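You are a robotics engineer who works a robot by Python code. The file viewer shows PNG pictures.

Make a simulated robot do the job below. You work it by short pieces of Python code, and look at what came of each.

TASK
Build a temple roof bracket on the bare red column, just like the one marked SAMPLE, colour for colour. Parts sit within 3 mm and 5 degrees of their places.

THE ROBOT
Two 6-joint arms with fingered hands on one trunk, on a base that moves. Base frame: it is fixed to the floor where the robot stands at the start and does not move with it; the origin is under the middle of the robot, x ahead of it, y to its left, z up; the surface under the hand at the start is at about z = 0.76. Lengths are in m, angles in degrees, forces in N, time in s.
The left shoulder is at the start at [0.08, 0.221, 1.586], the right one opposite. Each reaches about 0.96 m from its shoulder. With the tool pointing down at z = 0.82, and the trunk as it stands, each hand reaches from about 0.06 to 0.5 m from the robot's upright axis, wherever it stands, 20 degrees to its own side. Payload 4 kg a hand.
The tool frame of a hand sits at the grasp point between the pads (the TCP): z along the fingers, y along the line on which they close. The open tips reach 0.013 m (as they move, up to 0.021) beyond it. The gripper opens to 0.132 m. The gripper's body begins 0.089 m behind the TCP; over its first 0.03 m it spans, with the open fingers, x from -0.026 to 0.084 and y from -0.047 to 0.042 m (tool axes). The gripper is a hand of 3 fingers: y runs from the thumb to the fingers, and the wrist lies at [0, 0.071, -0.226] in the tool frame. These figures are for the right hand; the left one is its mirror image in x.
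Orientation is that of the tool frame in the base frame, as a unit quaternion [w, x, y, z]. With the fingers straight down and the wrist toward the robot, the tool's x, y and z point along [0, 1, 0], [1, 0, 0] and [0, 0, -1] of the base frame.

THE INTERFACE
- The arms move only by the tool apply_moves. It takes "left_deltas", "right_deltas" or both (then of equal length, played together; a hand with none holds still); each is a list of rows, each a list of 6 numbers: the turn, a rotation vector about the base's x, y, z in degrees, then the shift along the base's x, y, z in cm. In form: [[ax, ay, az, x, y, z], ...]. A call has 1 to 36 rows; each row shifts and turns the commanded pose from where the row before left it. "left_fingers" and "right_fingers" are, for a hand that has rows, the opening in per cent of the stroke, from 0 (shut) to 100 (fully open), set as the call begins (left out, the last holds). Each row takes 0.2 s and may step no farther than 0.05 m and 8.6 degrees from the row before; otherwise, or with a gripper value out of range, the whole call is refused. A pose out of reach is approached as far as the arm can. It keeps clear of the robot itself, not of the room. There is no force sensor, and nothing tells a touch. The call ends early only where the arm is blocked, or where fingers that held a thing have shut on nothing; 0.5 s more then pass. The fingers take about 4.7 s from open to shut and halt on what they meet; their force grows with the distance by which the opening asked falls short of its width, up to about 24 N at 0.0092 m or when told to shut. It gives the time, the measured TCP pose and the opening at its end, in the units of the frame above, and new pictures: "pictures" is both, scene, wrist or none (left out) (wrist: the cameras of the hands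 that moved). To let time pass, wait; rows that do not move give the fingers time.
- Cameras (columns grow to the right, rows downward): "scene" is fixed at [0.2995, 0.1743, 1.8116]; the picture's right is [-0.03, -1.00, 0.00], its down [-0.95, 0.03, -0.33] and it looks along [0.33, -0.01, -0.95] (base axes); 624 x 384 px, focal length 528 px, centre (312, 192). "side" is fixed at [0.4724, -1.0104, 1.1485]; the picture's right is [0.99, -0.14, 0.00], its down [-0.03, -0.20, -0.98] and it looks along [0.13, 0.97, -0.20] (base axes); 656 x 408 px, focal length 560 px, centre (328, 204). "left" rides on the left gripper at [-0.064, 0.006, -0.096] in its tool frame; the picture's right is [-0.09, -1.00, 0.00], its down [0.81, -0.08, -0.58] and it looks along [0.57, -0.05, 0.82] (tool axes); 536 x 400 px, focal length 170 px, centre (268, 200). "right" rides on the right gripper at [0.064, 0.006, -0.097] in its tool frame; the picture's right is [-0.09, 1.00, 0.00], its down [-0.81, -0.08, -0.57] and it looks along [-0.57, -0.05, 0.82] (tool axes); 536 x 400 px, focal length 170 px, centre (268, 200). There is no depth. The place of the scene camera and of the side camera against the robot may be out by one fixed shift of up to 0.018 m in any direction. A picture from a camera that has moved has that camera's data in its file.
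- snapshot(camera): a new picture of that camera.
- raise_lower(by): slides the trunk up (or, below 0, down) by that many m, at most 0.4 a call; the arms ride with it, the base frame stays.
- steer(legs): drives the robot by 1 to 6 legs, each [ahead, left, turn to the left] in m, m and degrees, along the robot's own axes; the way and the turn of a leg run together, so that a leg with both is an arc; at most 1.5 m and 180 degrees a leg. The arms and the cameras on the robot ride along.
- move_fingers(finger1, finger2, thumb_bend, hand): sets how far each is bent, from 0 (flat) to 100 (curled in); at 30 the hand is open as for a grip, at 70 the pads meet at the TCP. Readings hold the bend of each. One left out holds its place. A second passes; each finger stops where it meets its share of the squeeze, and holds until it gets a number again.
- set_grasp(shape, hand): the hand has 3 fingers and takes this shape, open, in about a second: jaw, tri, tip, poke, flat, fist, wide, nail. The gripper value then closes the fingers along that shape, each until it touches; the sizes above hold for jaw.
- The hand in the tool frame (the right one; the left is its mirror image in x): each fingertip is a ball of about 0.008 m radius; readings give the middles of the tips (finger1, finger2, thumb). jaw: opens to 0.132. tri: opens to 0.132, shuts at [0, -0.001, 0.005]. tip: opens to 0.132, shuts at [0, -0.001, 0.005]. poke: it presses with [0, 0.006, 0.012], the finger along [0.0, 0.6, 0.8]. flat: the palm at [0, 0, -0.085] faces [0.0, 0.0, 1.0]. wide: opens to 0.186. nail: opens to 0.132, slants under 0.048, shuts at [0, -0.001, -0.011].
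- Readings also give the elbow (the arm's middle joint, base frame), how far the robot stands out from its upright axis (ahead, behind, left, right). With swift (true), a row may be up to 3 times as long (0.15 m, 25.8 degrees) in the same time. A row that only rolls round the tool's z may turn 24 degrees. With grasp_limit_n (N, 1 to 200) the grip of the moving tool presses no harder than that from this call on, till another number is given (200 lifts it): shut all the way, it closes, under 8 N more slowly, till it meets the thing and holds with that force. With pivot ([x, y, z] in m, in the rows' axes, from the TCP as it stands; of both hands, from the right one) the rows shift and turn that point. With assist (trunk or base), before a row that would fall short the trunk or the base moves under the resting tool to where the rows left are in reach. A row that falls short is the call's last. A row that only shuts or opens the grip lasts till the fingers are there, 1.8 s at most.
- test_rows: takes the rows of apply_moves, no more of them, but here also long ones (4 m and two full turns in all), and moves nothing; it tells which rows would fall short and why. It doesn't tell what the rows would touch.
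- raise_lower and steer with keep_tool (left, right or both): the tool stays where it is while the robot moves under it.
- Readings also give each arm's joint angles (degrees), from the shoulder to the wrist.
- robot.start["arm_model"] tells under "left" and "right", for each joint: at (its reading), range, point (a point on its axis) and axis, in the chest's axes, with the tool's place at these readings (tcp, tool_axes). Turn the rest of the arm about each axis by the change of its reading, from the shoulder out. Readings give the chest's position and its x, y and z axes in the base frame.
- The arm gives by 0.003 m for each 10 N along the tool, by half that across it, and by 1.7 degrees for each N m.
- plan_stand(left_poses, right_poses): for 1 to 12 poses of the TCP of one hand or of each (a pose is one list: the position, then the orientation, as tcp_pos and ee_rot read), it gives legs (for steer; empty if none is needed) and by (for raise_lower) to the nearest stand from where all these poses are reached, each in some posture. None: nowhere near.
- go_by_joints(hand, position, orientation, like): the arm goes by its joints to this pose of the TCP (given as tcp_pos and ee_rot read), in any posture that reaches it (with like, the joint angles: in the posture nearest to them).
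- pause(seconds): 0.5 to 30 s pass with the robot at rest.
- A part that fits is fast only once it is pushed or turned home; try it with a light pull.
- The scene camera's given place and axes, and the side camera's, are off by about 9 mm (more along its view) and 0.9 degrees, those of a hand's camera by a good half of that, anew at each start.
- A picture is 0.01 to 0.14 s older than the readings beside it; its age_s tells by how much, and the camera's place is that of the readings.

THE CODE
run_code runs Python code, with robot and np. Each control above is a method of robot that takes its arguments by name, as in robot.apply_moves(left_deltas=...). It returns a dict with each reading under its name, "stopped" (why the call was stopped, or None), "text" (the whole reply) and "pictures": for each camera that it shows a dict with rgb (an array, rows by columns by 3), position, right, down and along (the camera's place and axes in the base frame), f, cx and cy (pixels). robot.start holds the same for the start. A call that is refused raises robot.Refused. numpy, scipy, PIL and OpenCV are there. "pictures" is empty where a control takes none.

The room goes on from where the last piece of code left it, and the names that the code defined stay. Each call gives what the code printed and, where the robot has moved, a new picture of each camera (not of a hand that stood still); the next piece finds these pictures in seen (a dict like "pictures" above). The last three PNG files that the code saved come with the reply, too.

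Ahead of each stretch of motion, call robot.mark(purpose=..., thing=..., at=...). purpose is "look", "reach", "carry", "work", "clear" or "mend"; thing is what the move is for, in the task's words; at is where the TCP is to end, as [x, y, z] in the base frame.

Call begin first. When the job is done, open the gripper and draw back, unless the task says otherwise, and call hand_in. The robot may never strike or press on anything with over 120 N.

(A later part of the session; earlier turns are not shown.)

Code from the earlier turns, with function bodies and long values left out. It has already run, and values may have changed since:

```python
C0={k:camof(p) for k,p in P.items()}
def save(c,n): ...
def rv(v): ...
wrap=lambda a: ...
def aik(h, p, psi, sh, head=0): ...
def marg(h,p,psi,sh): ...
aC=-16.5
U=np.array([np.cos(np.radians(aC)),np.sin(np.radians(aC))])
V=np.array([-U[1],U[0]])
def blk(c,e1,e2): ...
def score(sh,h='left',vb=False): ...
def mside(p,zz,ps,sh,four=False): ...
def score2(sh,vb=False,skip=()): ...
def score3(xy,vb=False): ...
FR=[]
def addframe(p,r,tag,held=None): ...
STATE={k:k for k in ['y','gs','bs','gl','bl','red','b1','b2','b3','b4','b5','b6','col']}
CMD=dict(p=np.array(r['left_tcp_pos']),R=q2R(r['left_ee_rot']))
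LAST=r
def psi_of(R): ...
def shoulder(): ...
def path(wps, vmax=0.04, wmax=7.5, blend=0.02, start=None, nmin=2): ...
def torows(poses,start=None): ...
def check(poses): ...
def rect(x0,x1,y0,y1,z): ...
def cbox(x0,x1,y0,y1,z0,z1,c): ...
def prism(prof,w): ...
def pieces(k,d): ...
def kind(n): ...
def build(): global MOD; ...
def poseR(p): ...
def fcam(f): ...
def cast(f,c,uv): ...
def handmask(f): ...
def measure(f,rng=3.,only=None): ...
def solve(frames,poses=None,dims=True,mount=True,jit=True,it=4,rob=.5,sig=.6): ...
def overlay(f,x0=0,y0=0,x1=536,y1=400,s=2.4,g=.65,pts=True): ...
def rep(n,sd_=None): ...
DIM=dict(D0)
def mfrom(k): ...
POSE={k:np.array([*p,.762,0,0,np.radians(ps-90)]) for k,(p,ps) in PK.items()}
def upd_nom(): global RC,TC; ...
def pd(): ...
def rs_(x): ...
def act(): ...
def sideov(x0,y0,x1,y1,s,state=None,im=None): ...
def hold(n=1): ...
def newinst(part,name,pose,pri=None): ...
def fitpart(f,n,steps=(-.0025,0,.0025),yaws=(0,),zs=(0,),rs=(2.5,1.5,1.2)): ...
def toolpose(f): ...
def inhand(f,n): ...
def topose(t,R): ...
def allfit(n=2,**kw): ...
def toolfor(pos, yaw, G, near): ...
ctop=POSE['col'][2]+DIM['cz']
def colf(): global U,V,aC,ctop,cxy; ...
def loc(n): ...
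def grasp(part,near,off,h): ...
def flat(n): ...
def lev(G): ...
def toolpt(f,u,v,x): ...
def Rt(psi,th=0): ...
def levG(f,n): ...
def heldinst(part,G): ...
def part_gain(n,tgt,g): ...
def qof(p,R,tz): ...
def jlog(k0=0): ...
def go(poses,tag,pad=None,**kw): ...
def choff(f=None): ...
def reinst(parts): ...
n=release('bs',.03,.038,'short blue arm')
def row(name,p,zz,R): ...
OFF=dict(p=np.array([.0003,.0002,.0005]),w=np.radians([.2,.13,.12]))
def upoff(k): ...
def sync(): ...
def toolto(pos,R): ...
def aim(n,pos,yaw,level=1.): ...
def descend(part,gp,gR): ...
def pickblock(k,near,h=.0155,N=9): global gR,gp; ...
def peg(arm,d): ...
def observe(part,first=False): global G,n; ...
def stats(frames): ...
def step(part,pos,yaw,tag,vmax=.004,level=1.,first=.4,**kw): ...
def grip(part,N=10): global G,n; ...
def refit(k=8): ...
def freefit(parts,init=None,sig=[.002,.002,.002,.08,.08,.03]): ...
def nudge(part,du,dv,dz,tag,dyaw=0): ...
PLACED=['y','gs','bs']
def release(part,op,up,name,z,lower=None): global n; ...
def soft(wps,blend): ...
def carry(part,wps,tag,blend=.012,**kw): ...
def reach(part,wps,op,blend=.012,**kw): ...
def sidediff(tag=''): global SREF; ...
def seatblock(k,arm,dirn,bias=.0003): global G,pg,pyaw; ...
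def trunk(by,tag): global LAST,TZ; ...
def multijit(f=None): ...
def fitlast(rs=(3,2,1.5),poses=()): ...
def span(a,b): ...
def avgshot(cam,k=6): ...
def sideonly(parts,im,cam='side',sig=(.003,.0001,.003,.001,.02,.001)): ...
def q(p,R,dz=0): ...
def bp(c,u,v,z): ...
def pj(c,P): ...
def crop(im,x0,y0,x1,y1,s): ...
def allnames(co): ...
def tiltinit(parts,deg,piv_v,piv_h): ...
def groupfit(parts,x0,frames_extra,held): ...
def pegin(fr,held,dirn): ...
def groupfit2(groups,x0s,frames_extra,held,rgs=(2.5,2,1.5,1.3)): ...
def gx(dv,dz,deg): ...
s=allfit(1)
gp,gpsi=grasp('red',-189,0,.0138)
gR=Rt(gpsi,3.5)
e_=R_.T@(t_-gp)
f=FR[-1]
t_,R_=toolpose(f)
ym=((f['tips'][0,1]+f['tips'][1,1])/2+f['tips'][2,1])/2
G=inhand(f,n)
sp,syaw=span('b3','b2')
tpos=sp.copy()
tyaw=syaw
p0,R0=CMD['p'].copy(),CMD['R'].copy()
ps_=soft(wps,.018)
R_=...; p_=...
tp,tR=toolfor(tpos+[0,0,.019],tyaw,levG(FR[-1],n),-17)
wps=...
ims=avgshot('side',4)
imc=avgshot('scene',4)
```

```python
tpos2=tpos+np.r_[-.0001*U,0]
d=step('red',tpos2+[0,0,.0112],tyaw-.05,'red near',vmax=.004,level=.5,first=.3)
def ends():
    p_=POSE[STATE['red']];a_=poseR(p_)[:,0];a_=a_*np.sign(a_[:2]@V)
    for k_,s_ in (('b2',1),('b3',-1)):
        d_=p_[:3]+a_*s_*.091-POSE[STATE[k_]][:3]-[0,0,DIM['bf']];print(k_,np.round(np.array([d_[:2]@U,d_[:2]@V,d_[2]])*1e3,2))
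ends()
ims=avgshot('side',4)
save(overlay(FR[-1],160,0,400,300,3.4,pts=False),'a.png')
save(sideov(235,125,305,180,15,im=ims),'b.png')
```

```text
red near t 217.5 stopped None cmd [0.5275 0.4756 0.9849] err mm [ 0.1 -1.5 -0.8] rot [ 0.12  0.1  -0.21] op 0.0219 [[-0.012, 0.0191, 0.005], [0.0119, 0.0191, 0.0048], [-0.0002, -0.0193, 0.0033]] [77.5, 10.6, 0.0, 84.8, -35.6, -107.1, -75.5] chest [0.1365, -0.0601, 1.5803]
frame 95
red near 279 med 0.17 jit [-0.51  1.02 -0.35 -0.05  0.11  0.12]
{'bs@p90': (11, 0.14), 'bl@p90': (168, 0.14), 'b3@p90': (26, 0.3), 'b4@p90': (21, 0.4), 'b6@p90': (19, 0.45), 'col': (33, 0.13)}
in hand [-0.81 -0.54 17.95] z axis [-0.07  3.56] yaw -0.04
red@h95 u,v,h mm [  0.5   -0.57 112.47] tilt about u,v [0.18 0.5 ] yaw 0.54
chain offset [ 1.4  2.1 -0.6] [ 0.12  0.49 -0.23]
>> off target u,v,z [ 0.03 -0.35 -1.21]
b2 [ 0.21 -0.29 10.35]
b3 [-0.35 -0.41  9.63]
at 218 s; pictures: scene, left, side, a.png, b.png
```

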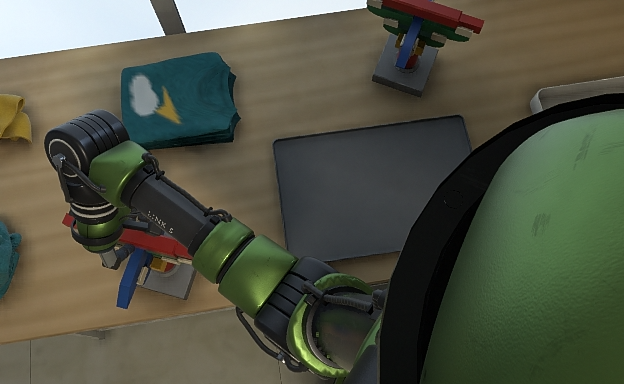

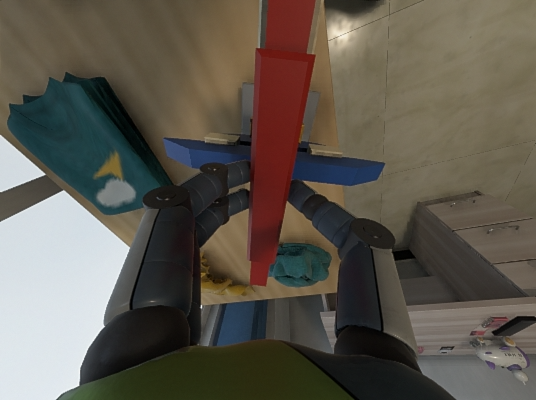

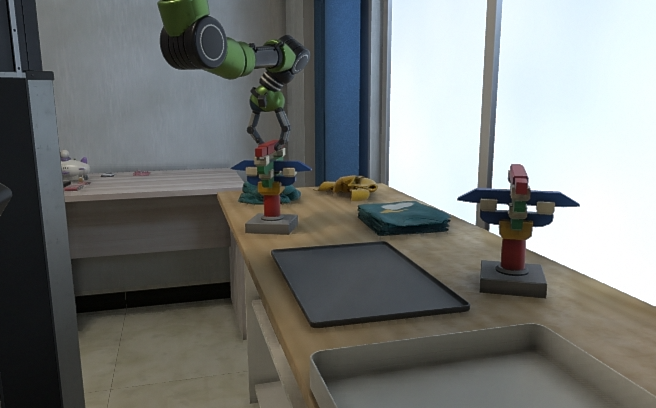

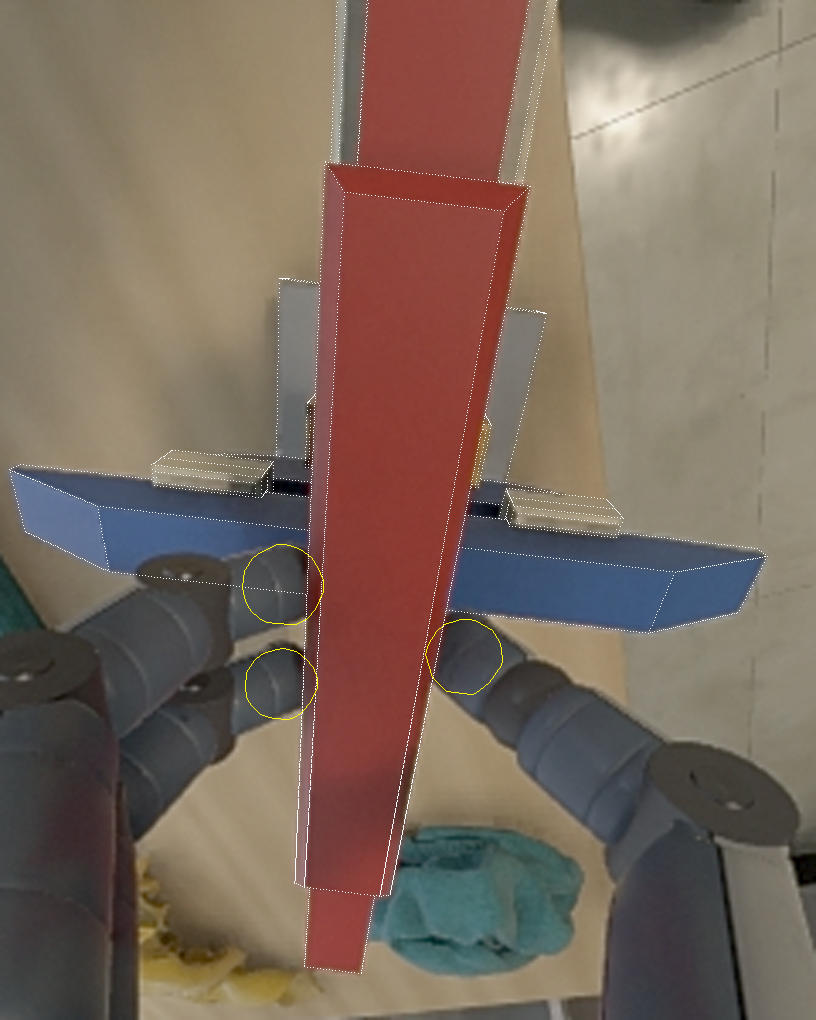

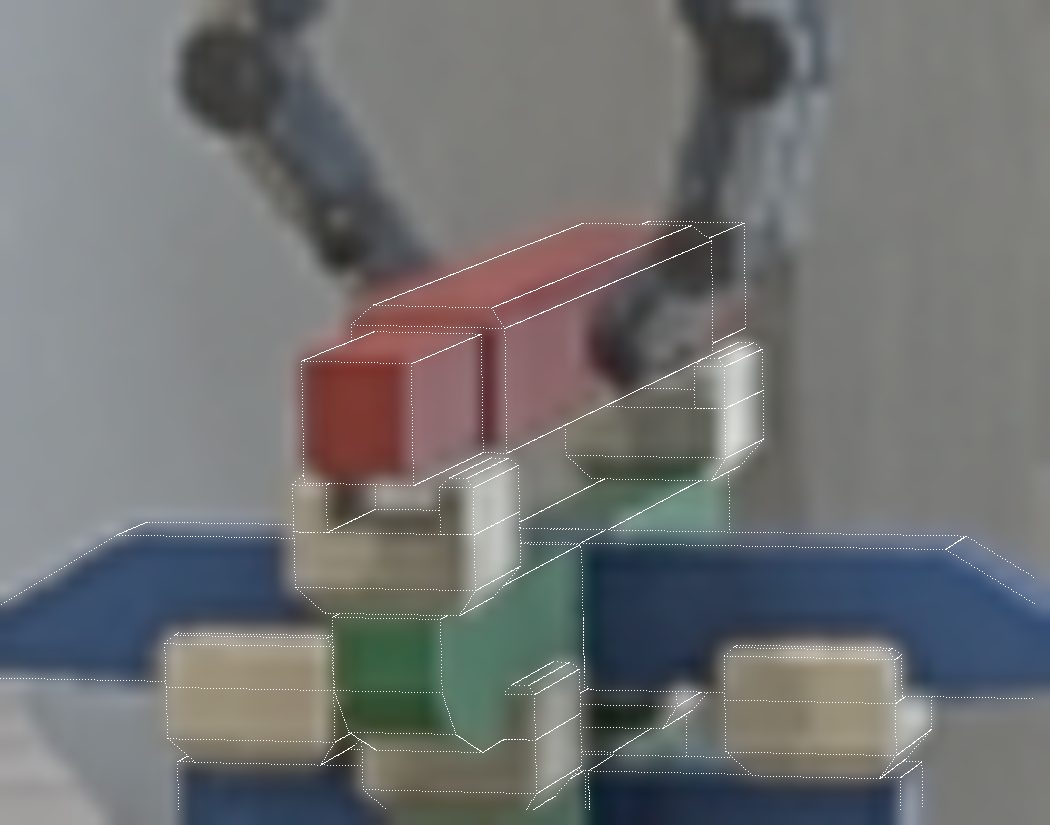

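```python
sync();pA=CMD['p'].copy()
go([(pA+np.r_[.0001*V*k_,-.0018*k_],CMD['R']) for k_ in (1,2,3)],'red in');observe('red');upoff(.5);ends()
ims=avgshot('side',4)
save(overlay(FR[-1],160,0,400,300,3.4,pts=False),'a.png')
save(sideov(235,125,305,180,15,im=ims),'b.png')
```

```text
red in t 218.9 stopped None cmd [0.5276 0.4756 0.9786] err mm [-1.3  0.3  0.1] rot [ 0.02 -0.16  0.05] op 0.0207 [[-0.0113, 0.0184, 0.0048], [0.012, 0.018, 0.0049], [-0.0005, -0.0198, 0.004]] [77.7, 10.6, 0.0, 83.9, -35.4, -106.3, -75.1] chest [0.1365, -0.0601, 1.5803]
frame 96
red in 282 med 0.19 jit [ 1.24  0.09 -0.07  0.03 -0.22  0.03]
{'y@p90': (9, 1.14), 'bs@p90': (13, 0.15), 'bl@p90': (172, 0.12), 'b3@p90': (11, 0.39), 'b4@p90': (21, 0.4), 'b6@p90': (21, 0.42), 'col': (34, 0.23)}
in hand [-0.87 -1.34 18.28] z axis [0.28 2.96] yaw -0.08
red@h96 u,v,h mm [ -2.26  -0.21 106.8 ] tilt about u,v [-0.21 -0.33] yaw 0.47
chain offset [-0.5  2.8 -0.5] [ 0.02  0.28 -0.31]
b2 [-2.44  0.07  4.06]
b3 [-3.21 -0.05  4.58]
at 219 s; pictures: scene, left, side, a.png, b.png
```

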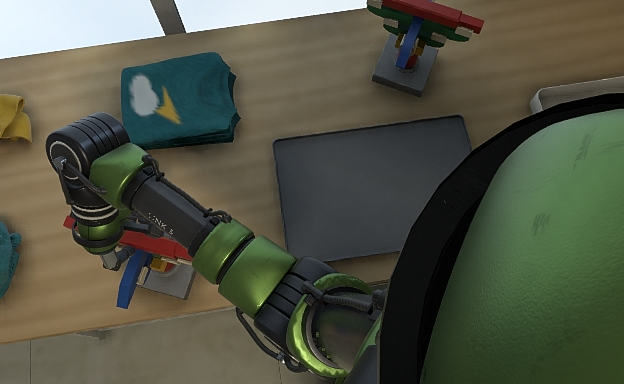

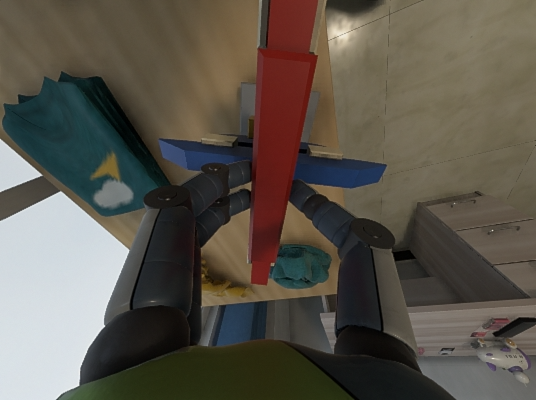

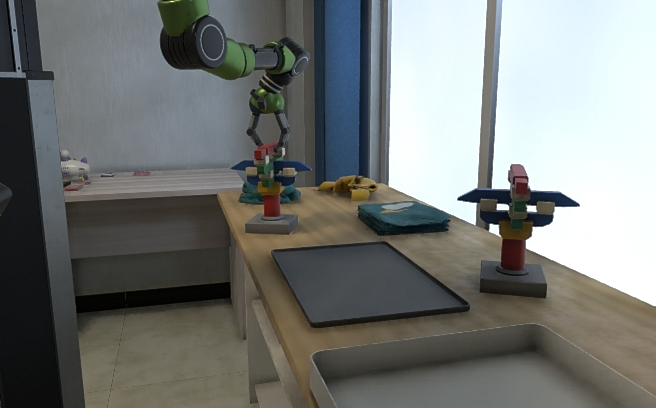

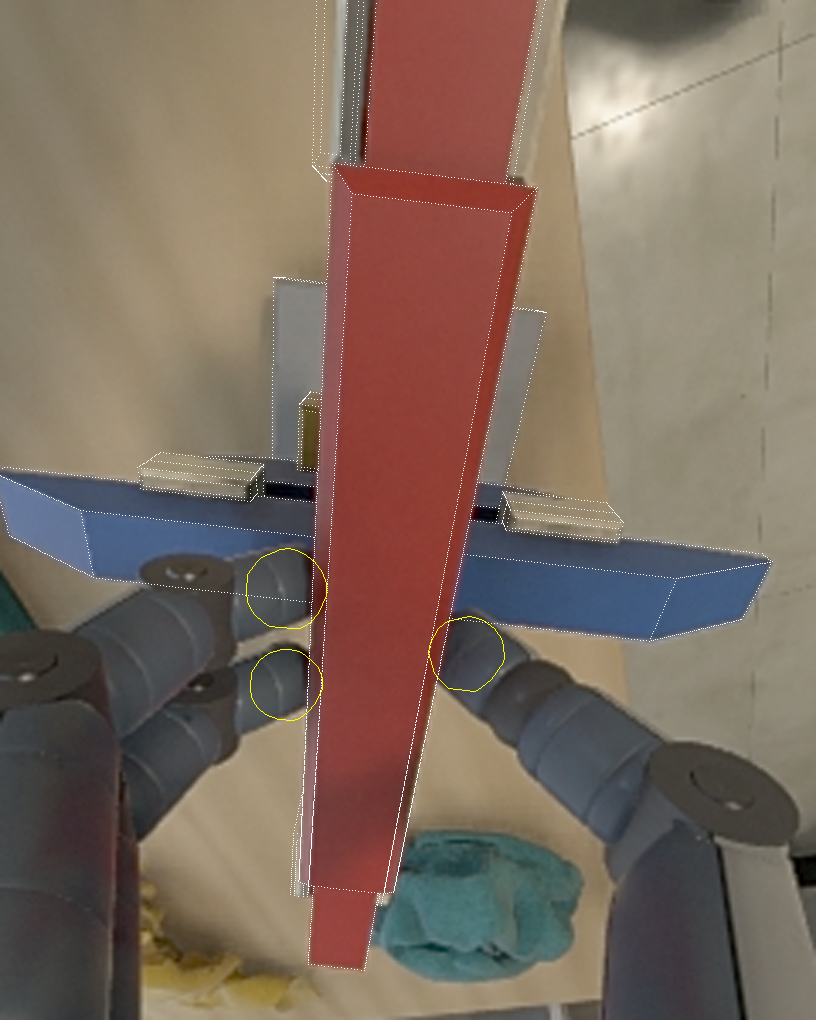

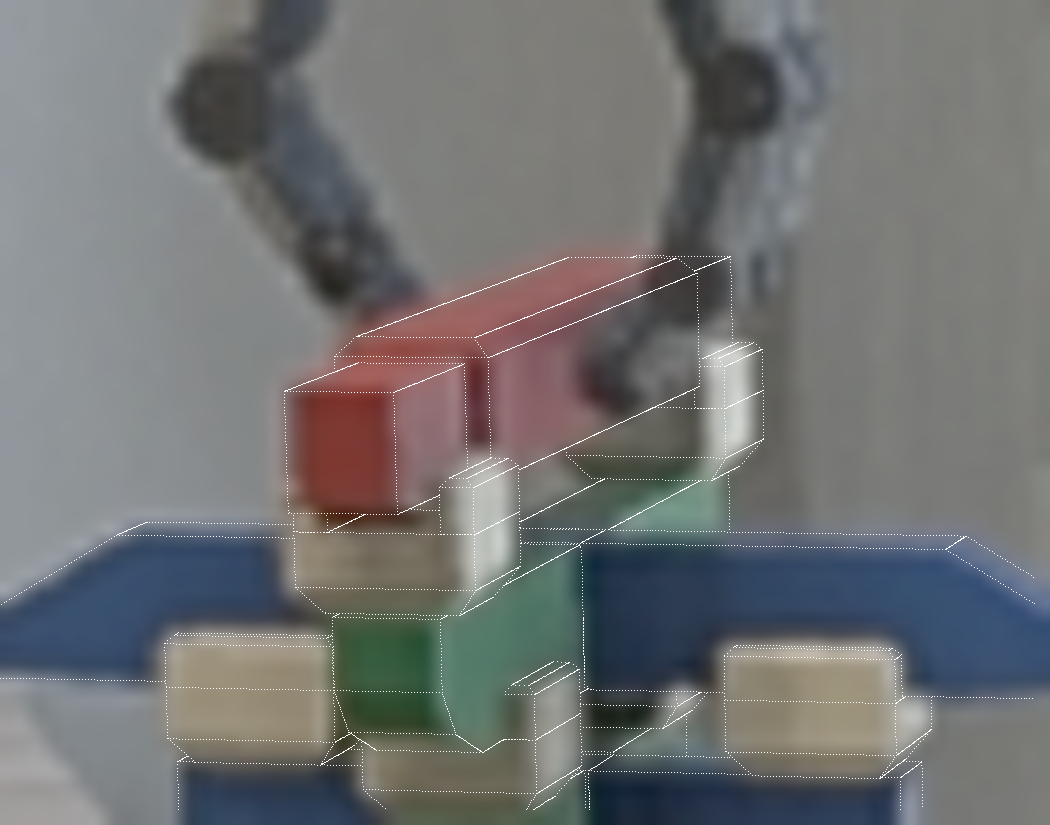

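```python
sync();pA=CMD['p'].copy()
go([(pA+np.r_[.0009*U,-.0002],CMD['R']),(pA+np.r_[.0017*U,-.0008],CMD['R']),(pA+np.r_[.0017*U,-.0022],CMD['R'])],'red on');observe('red');ends()
st0=dict(FR[-1]['state'])
ims=avgshot('side',4);fs=sideonly(['red','b3','b2','gl','bl'],ims)
save(overlay(FR[-1],160,0,400,300,3.4,pts=False),'a.png')
save(sideov(235,125,305,180,15,im=ims),'b.png')
```

```text
red on t 220.0 stopped None cmd [0.5282 0.4754 0.9763] err mm [ 0.6  0.7 -0.2] rot [-0.01  0.02 -0.06] op 0.0207 [[-0.0113, 0.0184, 0.0048], [0.012, 0.018, 0.0049], [-0.0005, -0.0198, 0.004]] [77.4, 10.9, 0.0, 83.1, -35.3, -106.1, -74.6] chest [0.1364, -0.0601, 1.5803]
frame 97
red on 320 med 0.16 jit [-0.22  0.64 -0.47 -0.04  0.04  0.13]
{'y@p90': (14, 0.34), 'bs@p90': (13, 0.16), 'bl@p90': (174, 0.14), 'b2@p90': (6, 0.22), 'b3@p90': (33, 0.15), 'b4@p90': (22, 0.41), 'b6@p90': (24, 0.39), 'col': (33, 0.13)}
in hand [-0.88 -1.29 18.31] z axis [0.26 2.6 ] yaw -0.14
red@h97 u,v,h mm [  1.25   0.63 104.63] tilt about u,v [-0.24 -0.45] yaw 0.62
b2 [0.83 0.91 1.83]
b3 [0.53 0.79 2.48]
red minus model u,v,z [-0.28 -0.09  0.07] [ 0.   -0.02  0.  ] 13 [0. 0. 0. 0. 0. 0.]
b3 minus model u,v,z [-0.95 -0.29  0.49] [-0.   -0.01 -0.  ] 5 [0. 0. 0. 0. 0. 0.]
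b2 minus model u,v,z [-0.61 -0.19 -0.02] [-0.   -0.02  0.  ] 3 [0. 0. 0. 0. 0. 0.]
gl minus model u,v,z [-0.98 -0.3  -0.37] [ 0.   -0.01 -0.  ] 10 [0. 0. 0. 0. 0. 0.]
bl minus model u,v,z [ 0.33  0.1  -0.12] [-0.   -0.13  0.  ] 17 [0. 0. 0. 0. 0. 0.]
at 220 s; pictures: scene, side, a.png, b.png
```

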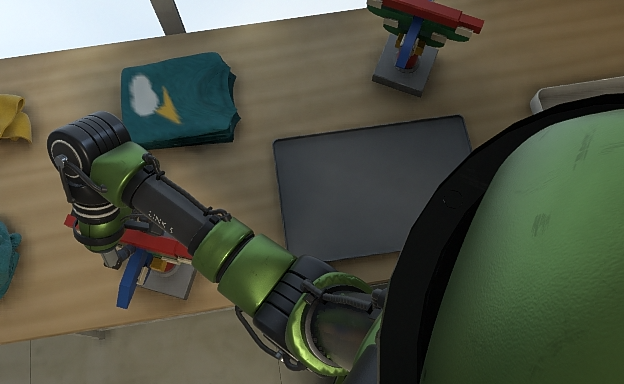

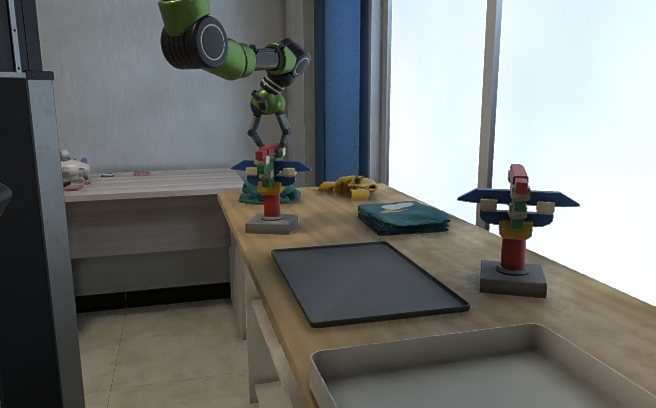

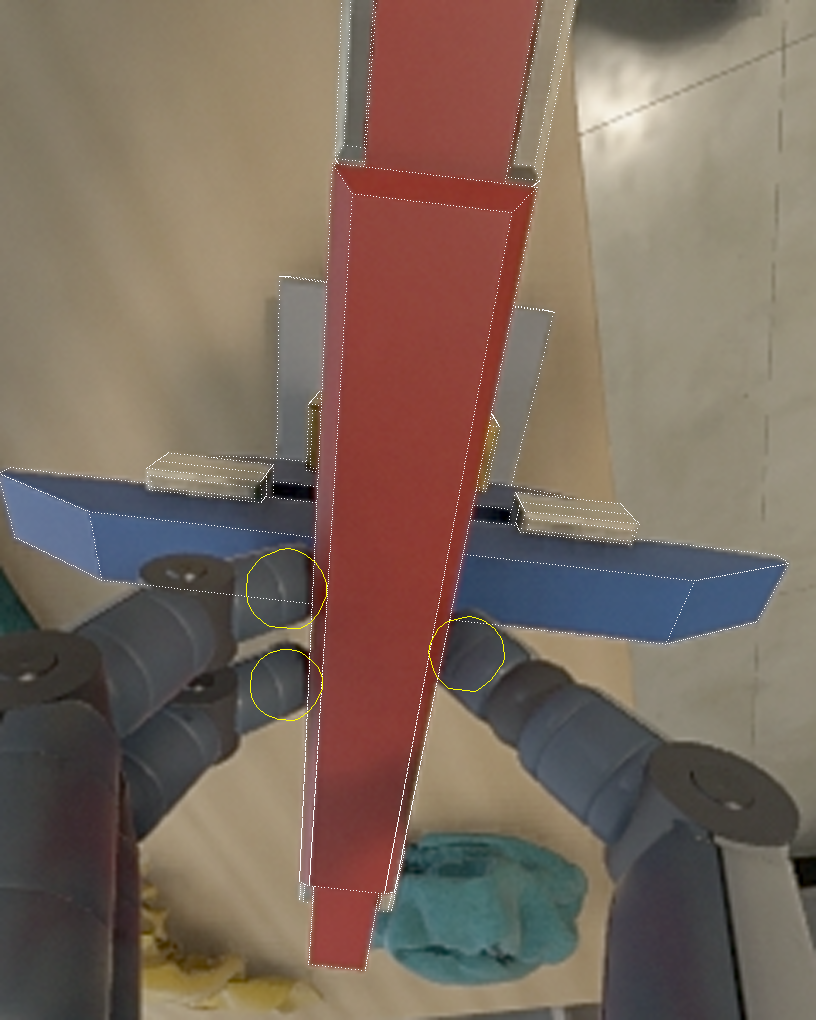

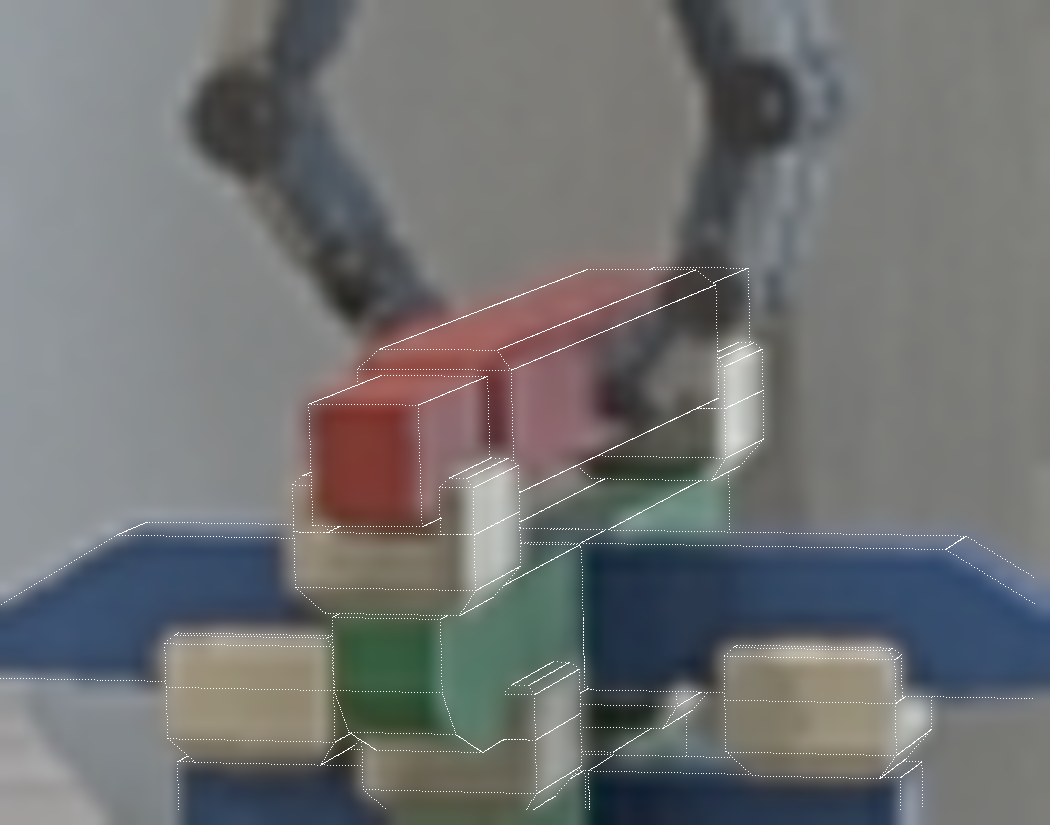

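```python
sync();pA=CMD['p'].copy();RA=rv([0,0,np.radians(-.2)])@CMD['R']
go([(pA+np.r_[-.0003*U-.0003*V,-.0007],RA),(pA+np.r_[-.0003*U-.0003*V,-.0016],RA)],'red seat');observe('red');ends()
ims=avgshot('side',4);fs=sideonly(['red','b3','b2','gl','bl'],ims)
save(overlay(FR[-1],160,0,400,300,3.4,pts=False),'a.png')
save(sideov(235,125,305,180,15,im=ims),'b.png')
```

```text
red seat t 220.8 stopped None cmd [0.5279 0.4752 0.9747] err mm [-0.1  1.6  2.3] rot [-0.01  0.02  0.14] op 0.0207 [[-0.0113, 0.0184, 0.0048], [0.012, 0.018, 0.0049], [-0.0005, -0.0198, 0.004]] [77.5, 10.7, 0.0, 83.0, -35.3, -105.8, -74.5] chest [0.1365, -0.0601, 1.5803]
frame 98
red seat 327 med 0.16 jit [-1.16  0.15  0.76 -0.06  0.05  0.11]
{'y@p90': (10, 0.45), 'bs@p90': (13, 0.14), 'bl@p90': (173, 0.14), 'b2@p90': (8, 0.19), 'b3@p90': (43, 0.14), 'b4@p90': (21, 0.31), 'b6@p90': (24, 0.43), 'col': (34, 0.18)}
in hand [-0.88 -1.14 18.15] z axis [0.3 2.2] yaw -0.08
red@h98 u,v,h mm [  0.51   0.08 103.48] tilt about u,v [-0.27 -0.82] yaw 0.57
b2 [0.17 0.36 0.64]
b3 [-0.3   0.25  1.37]
red minus model u,v,z [-1.09 -0.34  0.01] [-0.   -0.05  0.  ] 13 [0. 0. 0. 0. 0. 0.]
b3 minus model u,v,z [-1.26 -0.39  0.32] [-0.   -0.03 -0.  ] 6 [0. 0. 0. 0. 0. 0.]
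b2 minus model u,v,z [-0.72 -0.22 -0.02] [-0.   -0.03  0.  ] 3 [0. 0. 0. 0. 0. 0.]
gl minus model u,v,z [-0.98 -0.3  -0.38] [ 0.   -0.01 -0.  ] 9 [0. 0. 0. 0. 0. 0.]
bl minus model u,v,z [ 0.41  0.13 -0.06] [-0.   -0.14  0.  ] 16 [0. 0. 0. 0. 0. 0.]
at 221 s; pictures: scene, side, a.png, b.png
```

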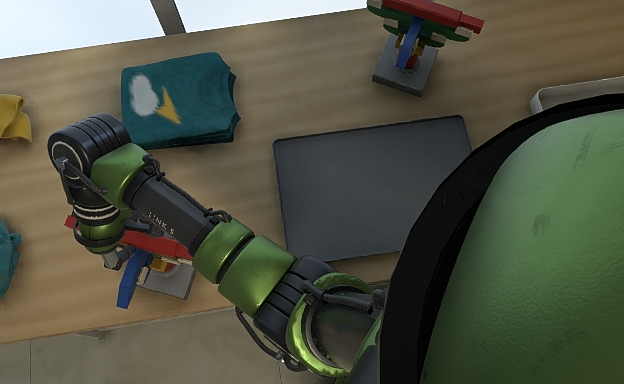

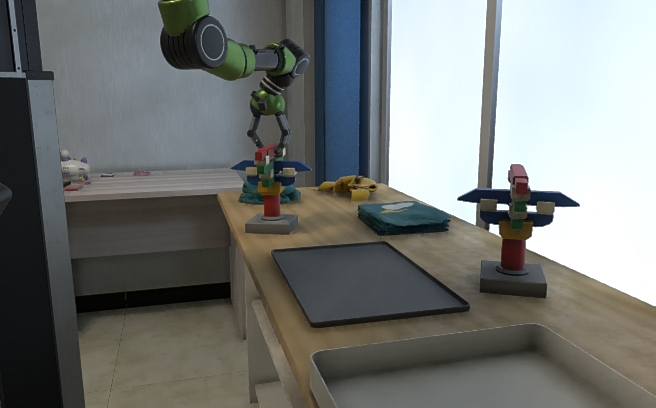

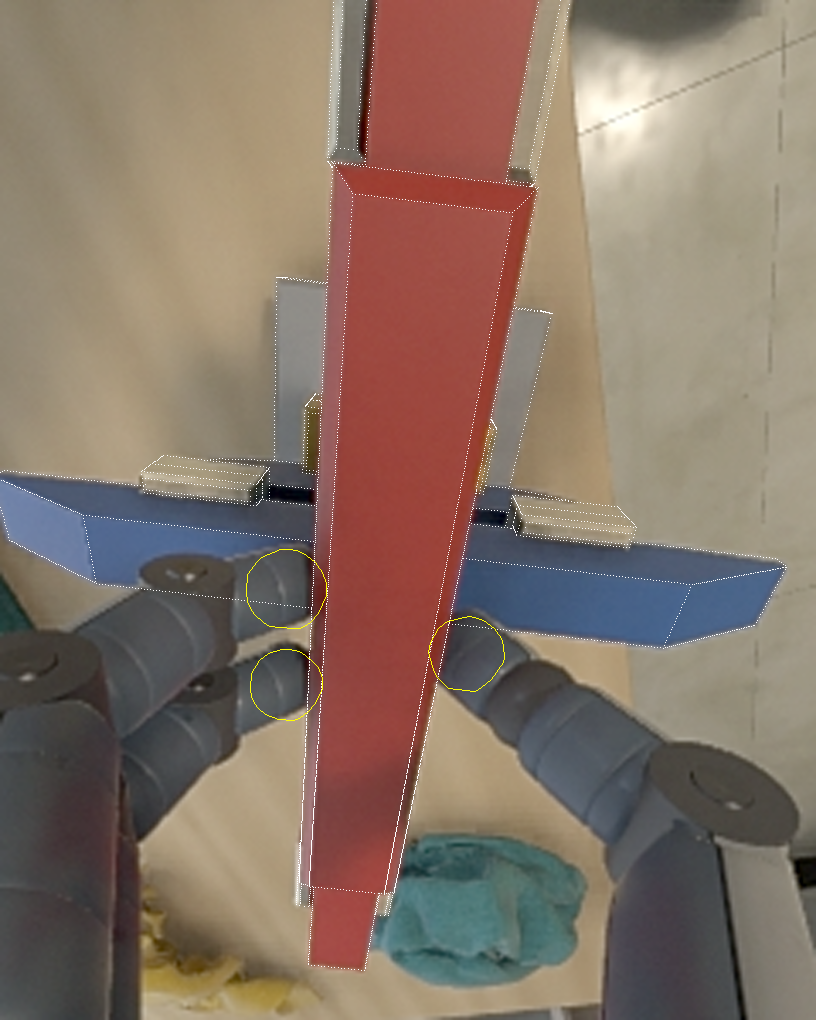

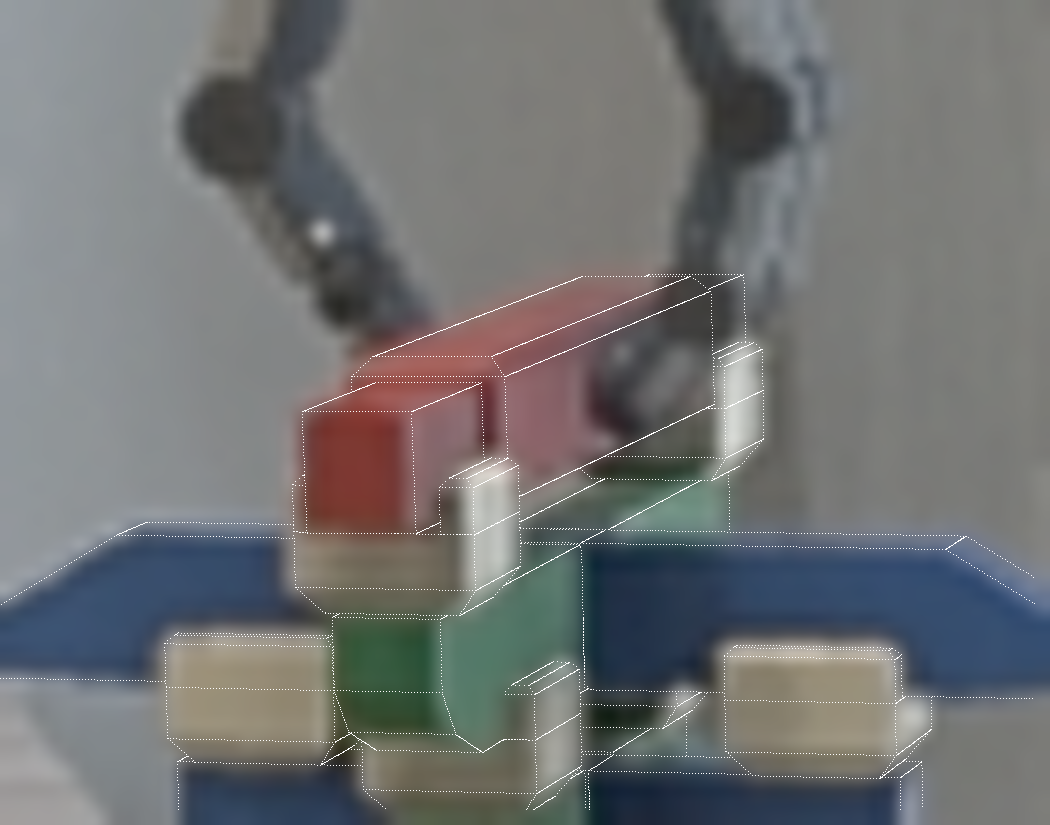

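```python
sync();print(q(CMD['p']+[0,0,.04],CMD['R']))
release('red',0.045,0.04,'red beam',tpos[2],lower=None)
print(LAST['left_joint angles'])
s=allfit(1)
for k in PLACED: loc(STATE[k])
ims=avgshot('side',4);fs=sideonly(['red','b3','b2','gl','bl'],ims)
save(overlay(FR[-1],160,0,400,300,3.4,pts=False),'a.png')
save(sideov(225,125,325,205,11,im=ims),'b.png')
```

```text
(np.float64(0.565), array([  77.,   11.,    0.,   89.,  -37., -111.,  -78.]))
open t 222.1 stopped None cmd [0.5279 0.4752 0.9747] err mm [-0.1  1.5  2.6] rot [-0.01  0.02  0.14] op 0.0442 [[-0.0123, 0.031, 0.0063], [0.0121, 0.031, 0.0054], [0.0003, -0.0323, 0.0054]] [77.5, 10.7, 0.0, 83.1, -35.3, -105.9, -74.5] chest [0.1364, -0.0602, 1.5803]
above red t 223.3 stopped None cmd [0.5279 0.4752 1.0147] err mm [ 0.4 -1.  -0. ] rot [-0.02  0.02  0.3 ] op 0.0442 [[-0.0123, 0.031, 0.0063], [0.0121, 0.031, 0.0054], [0.0003, -0.0323, 0.0054]] [77.4, 10.8, 0.0, 89.6, -36.6, -111.3, -78.5] chest [0.1364, -0.0601, 1.5803]
frame 99
above red 591 med 0.15 jit [ 0.02  0.56 -0.71 -0.02  0.09  0.04]
y@p99 u,v,h mm [ 0.09 -0.39  0.38] tilt about u,v [-0.06 -0.01] yaw 0.57
gs@p99 u,v,h mm [ 0.14 -0.35 22.97] tilt about u,v [ 0.01 -0.01] yaw 0.3
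bs@p99 u,v,h mm [ 0.31 -0.25 22.7 ] tilt about u,v [-0.   -0.01] yaw 0.69
b1@p99 u,v,h mm [-0.28 49.6  48.68] tilt about u,v [ 0.01 -0.02] yaw 0.16
b5@p99 u,v,h mm [  0.5  -50.8   48.87] tilt about u,v [ 0.01 -0.  ] yaw 0.21
b6@p99 u,v,h mm [-49.09  -1.37  48.82] tilt about u,v [-0.02 -0.01] yaw 1.11
b4@p99 u,v,h mm [50.91  0.01 48.6 ] tilt about u,v [0.01 0.01] yaw 0.73
gl@p99 u,v,h mm [ 0.19 -0.04 62.62] tilt about u,v [-0.05 -0.01] yaw 0.8
bl@p99 u,v,h mm [-0.08 -0.37 62.69] tilt about u,v [-0.02 -0.05] yaw 0.79
b2@p99 u,v,h mm [-0.68 90.72 88.59] tilt about u,v [0. 0.] yaw 0.09
b3@p99 u,v,h mm [  1.13 -91.03  88.68] tilt about u,v [ 0.   -0.01] yaw 0.79
red@p99 u,v,h mm [  0.31   0.15 102.29] tilt about u,v [ 0.14 -0.25] yaw 0.65
[77.4, 10.8, 0.0, 89.6, -36.6, -111.3, -78.5]
y@p99 u,v,h mm [ 0.07 -0.39  0.37] tilt about u,v [-0.06 -0.01] yaw 0.56
gs@p99 u,v,h mm [ 0.13 -0.35 22.96] tilt about u,v [ 0.01 -0.01] yaw 0.3
bs@p99 u,v,h mm [ 0.31 -0.24 22.69] tilt about u,v [-0.   -0.01] yaw 0.68
b1@p99 u,v,h mm [-0.28 49.6  48.67] tilt about u,v [ 0.01 -0.02] yaw 0.15
b5@p99 u,v,h mm [  0.49 -50.8   48.86] tilt about u,v [ 0.01 -0.  ] yaw 0.2
b6@p99 u,v,h mm [-49.11  -1.36  48.81] tilt about u,v [-0.02 -0.01] yaw 1.1
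b4@p99 u,v,h mm [50.88 -0.01 48.59] tilt about u,v [0.01 0.01] yaw 0.74
gl@p99 u,v,h mm [ 0.19 -0.05 62.61] tilt about u,v [-0.05 -0.01] yaw 0.8
bl@p99 u,v,h mm [-0.12 -0.36 62.67] tilt about u,v [-0.03 -0.05] yaw 0.78
b2@p99 u,v,h mm [-0.69 90.72 88.58] tilt about u,v [0. 0.] yaw 0.09
b3@p99 u,v,h mm [  1.39 -91.03  88.69] tilt about u,v [ 0. -0.] yaw 0.82
red@p99 u,v,h mm [  0.16   0.12 102.46] tilt about u,v [ 0.01 -0.01] yaw 0.63
red minus model u,v,z [-1.03 -0.32  0.11] [-0.   -0.04  0.  ] 10 [0. 0. 0. 0. 0. 0.]
b3 minus model u,v,z [-1.   -0.31  0.36] [-0.   -0.01 -0.  ] 6 [0. 0. 0. 0. 0. 0.]
b2 minus model u,v,z [-0. -0. -0.] [ 0. -0.  0.] 0 [0. 0. 0. 0. 0. 0.]
gl minus model u,v,z [-1.04 -0.32 -0.69] [ 0.   -0.05 -0.  ] 9 [0. 0. 0. 0. 0. 0.]
bl minus model u,v,z [0.39 0.12 0.05] [-0.   -0.13  0.  ] 17 [0. 0. 0. 0. 0. 0.]
at 223 s; pictures: scene, left, side, a.png, b.png
```

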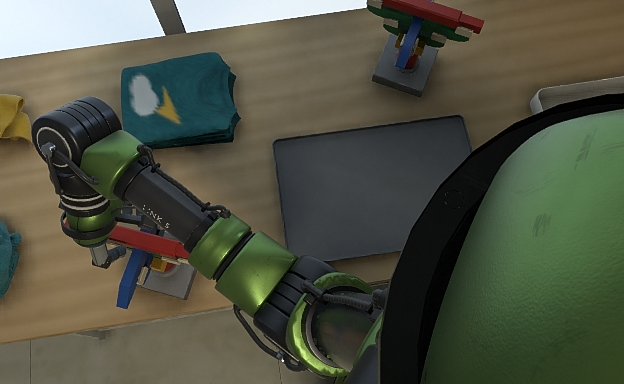

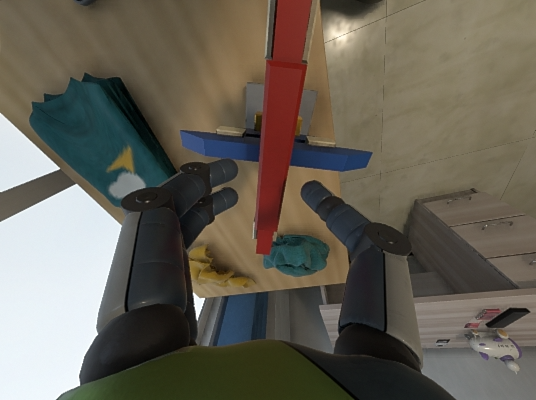

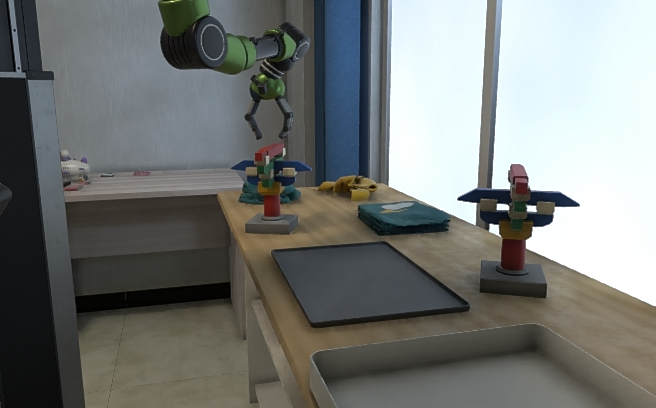

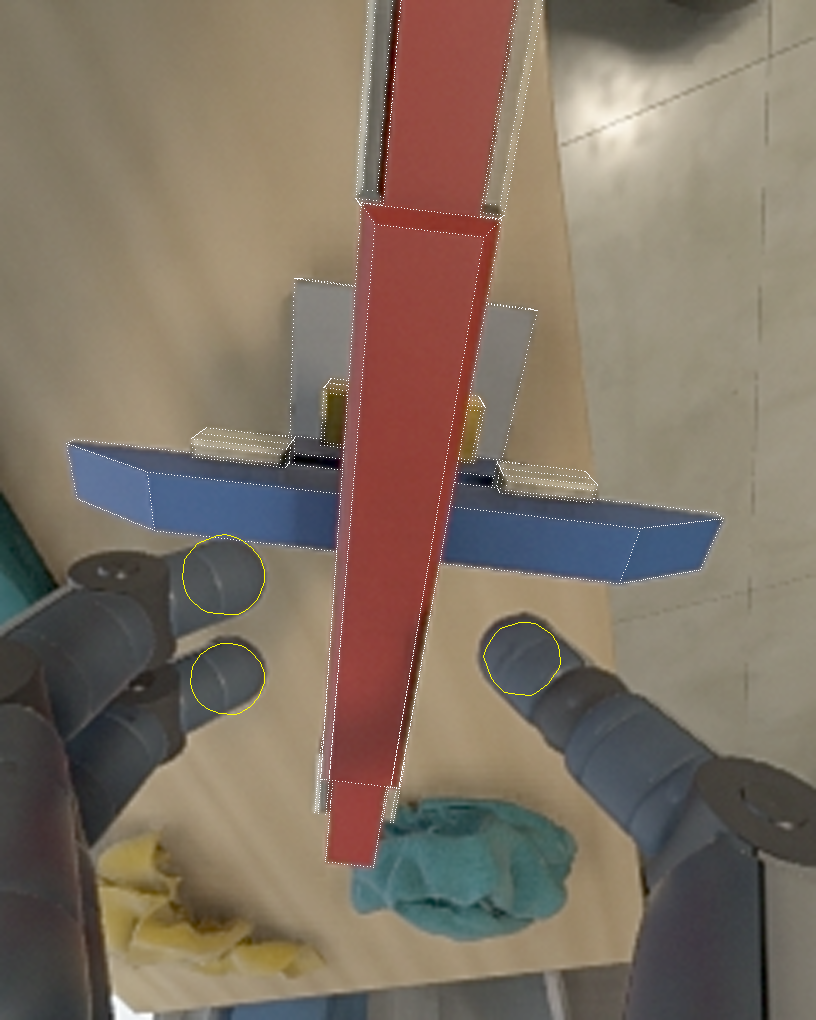

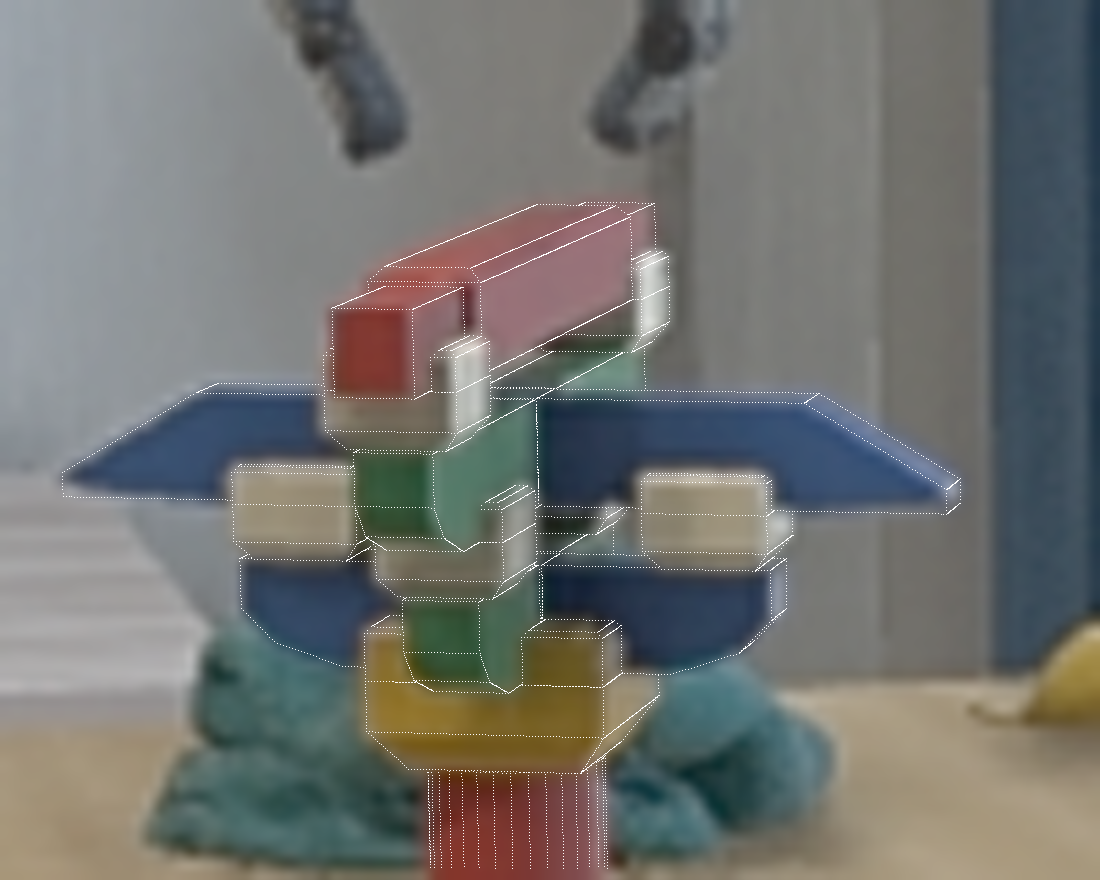

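```python
sync();wps=[((0.55,0.43,1.04),Rt(-36,3.5)),((0.61,0.25,1.05),Rt(-68,3.5))]
ps_=path(wps,blend=.02)
for p_,R_ in ps_: print(np.round(p_,3),round(psi_of(R_)),q(p_,R_))
tr=robot.test_rows(left_deltas=torows(ps_))['text'];print(tr)
if tr.startswith('every'):
    robot.mark(purpose="clear",thing="temple roof bracket",at=[0.61,0.25,1.05])
    go(ps_,'back',op=0.13,pad=0);upd_nom();fitlast()
    save(overlay(FR[-1],0,0,536,400,2,pts=False),'a.png')
```

```text
[0.532 0.467 1.019] -20 (np.float64(0.556), array([  76.,   10.,    0.,   91.,  -37., -111.,  -81.]))
[0.539 0.452 1.028] -27 (np.float64(0.541), array([  74.,    8.,    0.,   95.,  -38., -110.,  -86.]))
[0.547 0.435 1.037] -34 (np.float64(0.525), array([  71.,    6.,    0.,   99.,  -38., -109.,  -90.]))
[0.558 0.406 1.041] -40 (np.float64(0.507), array([  67.,    3.,    0.,  103.,  -38., -108.,  -93.]))
[0.57  0.371 1.043] -47 (np.float64(0.491), array([  62.,    1.,    0.,  106.,  -38., -108.,  -95.]))
[0.582 0.335 1.045] -53 (np.float64(0.478), array([  56.,   -2.,    0.,  109.,  -38., -108.,  -96.]))
[0.593 0.3   1.047] -59 (np.float64(0.467), array([  50.,   -3.,    0.,  111.,  -39., -108.,  -96.]))
[0.604 0.268 1.049] -65 (np.float64(0.46), array([  45.,   -4.,    0.,  113.,  -39., -109.,  -96.]))
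[0.61 0.25 1.05] -68 (np.float64(0.458), array([  42.,   -5.,    0.,  113.,  -39., -109.,  -96.]))
every row is in reach
left fingertips at the last pose, as now bent (base frame): [[0.611, 0.216, 1.046], [0.633, 0.225, 1.047], [0.598, 0.279, 1.043]]
back t 225.6 stopped None cmd [0.61 0.25 1.05] err mm [-1.4  1.4 -1. ] rot [0.08 0.13 0.5 ] op 0.1289 [[-0.0122, 0.0728, 0.0047], [0.0119, 0.0731, 0.0048], [0.0001, -0.074, 0.0042]] [41.7, -5.1, 0.0, 114.1, -38.7, -109.0, -96.6] chest [0.1358, -0.0601, 1.5811]
frame 100
back 612 med 0.15 jit [0.18 0.89 0.69 0.09 0.18 0.06]
at 226 s; pictures: scene, left, side, a.png
```

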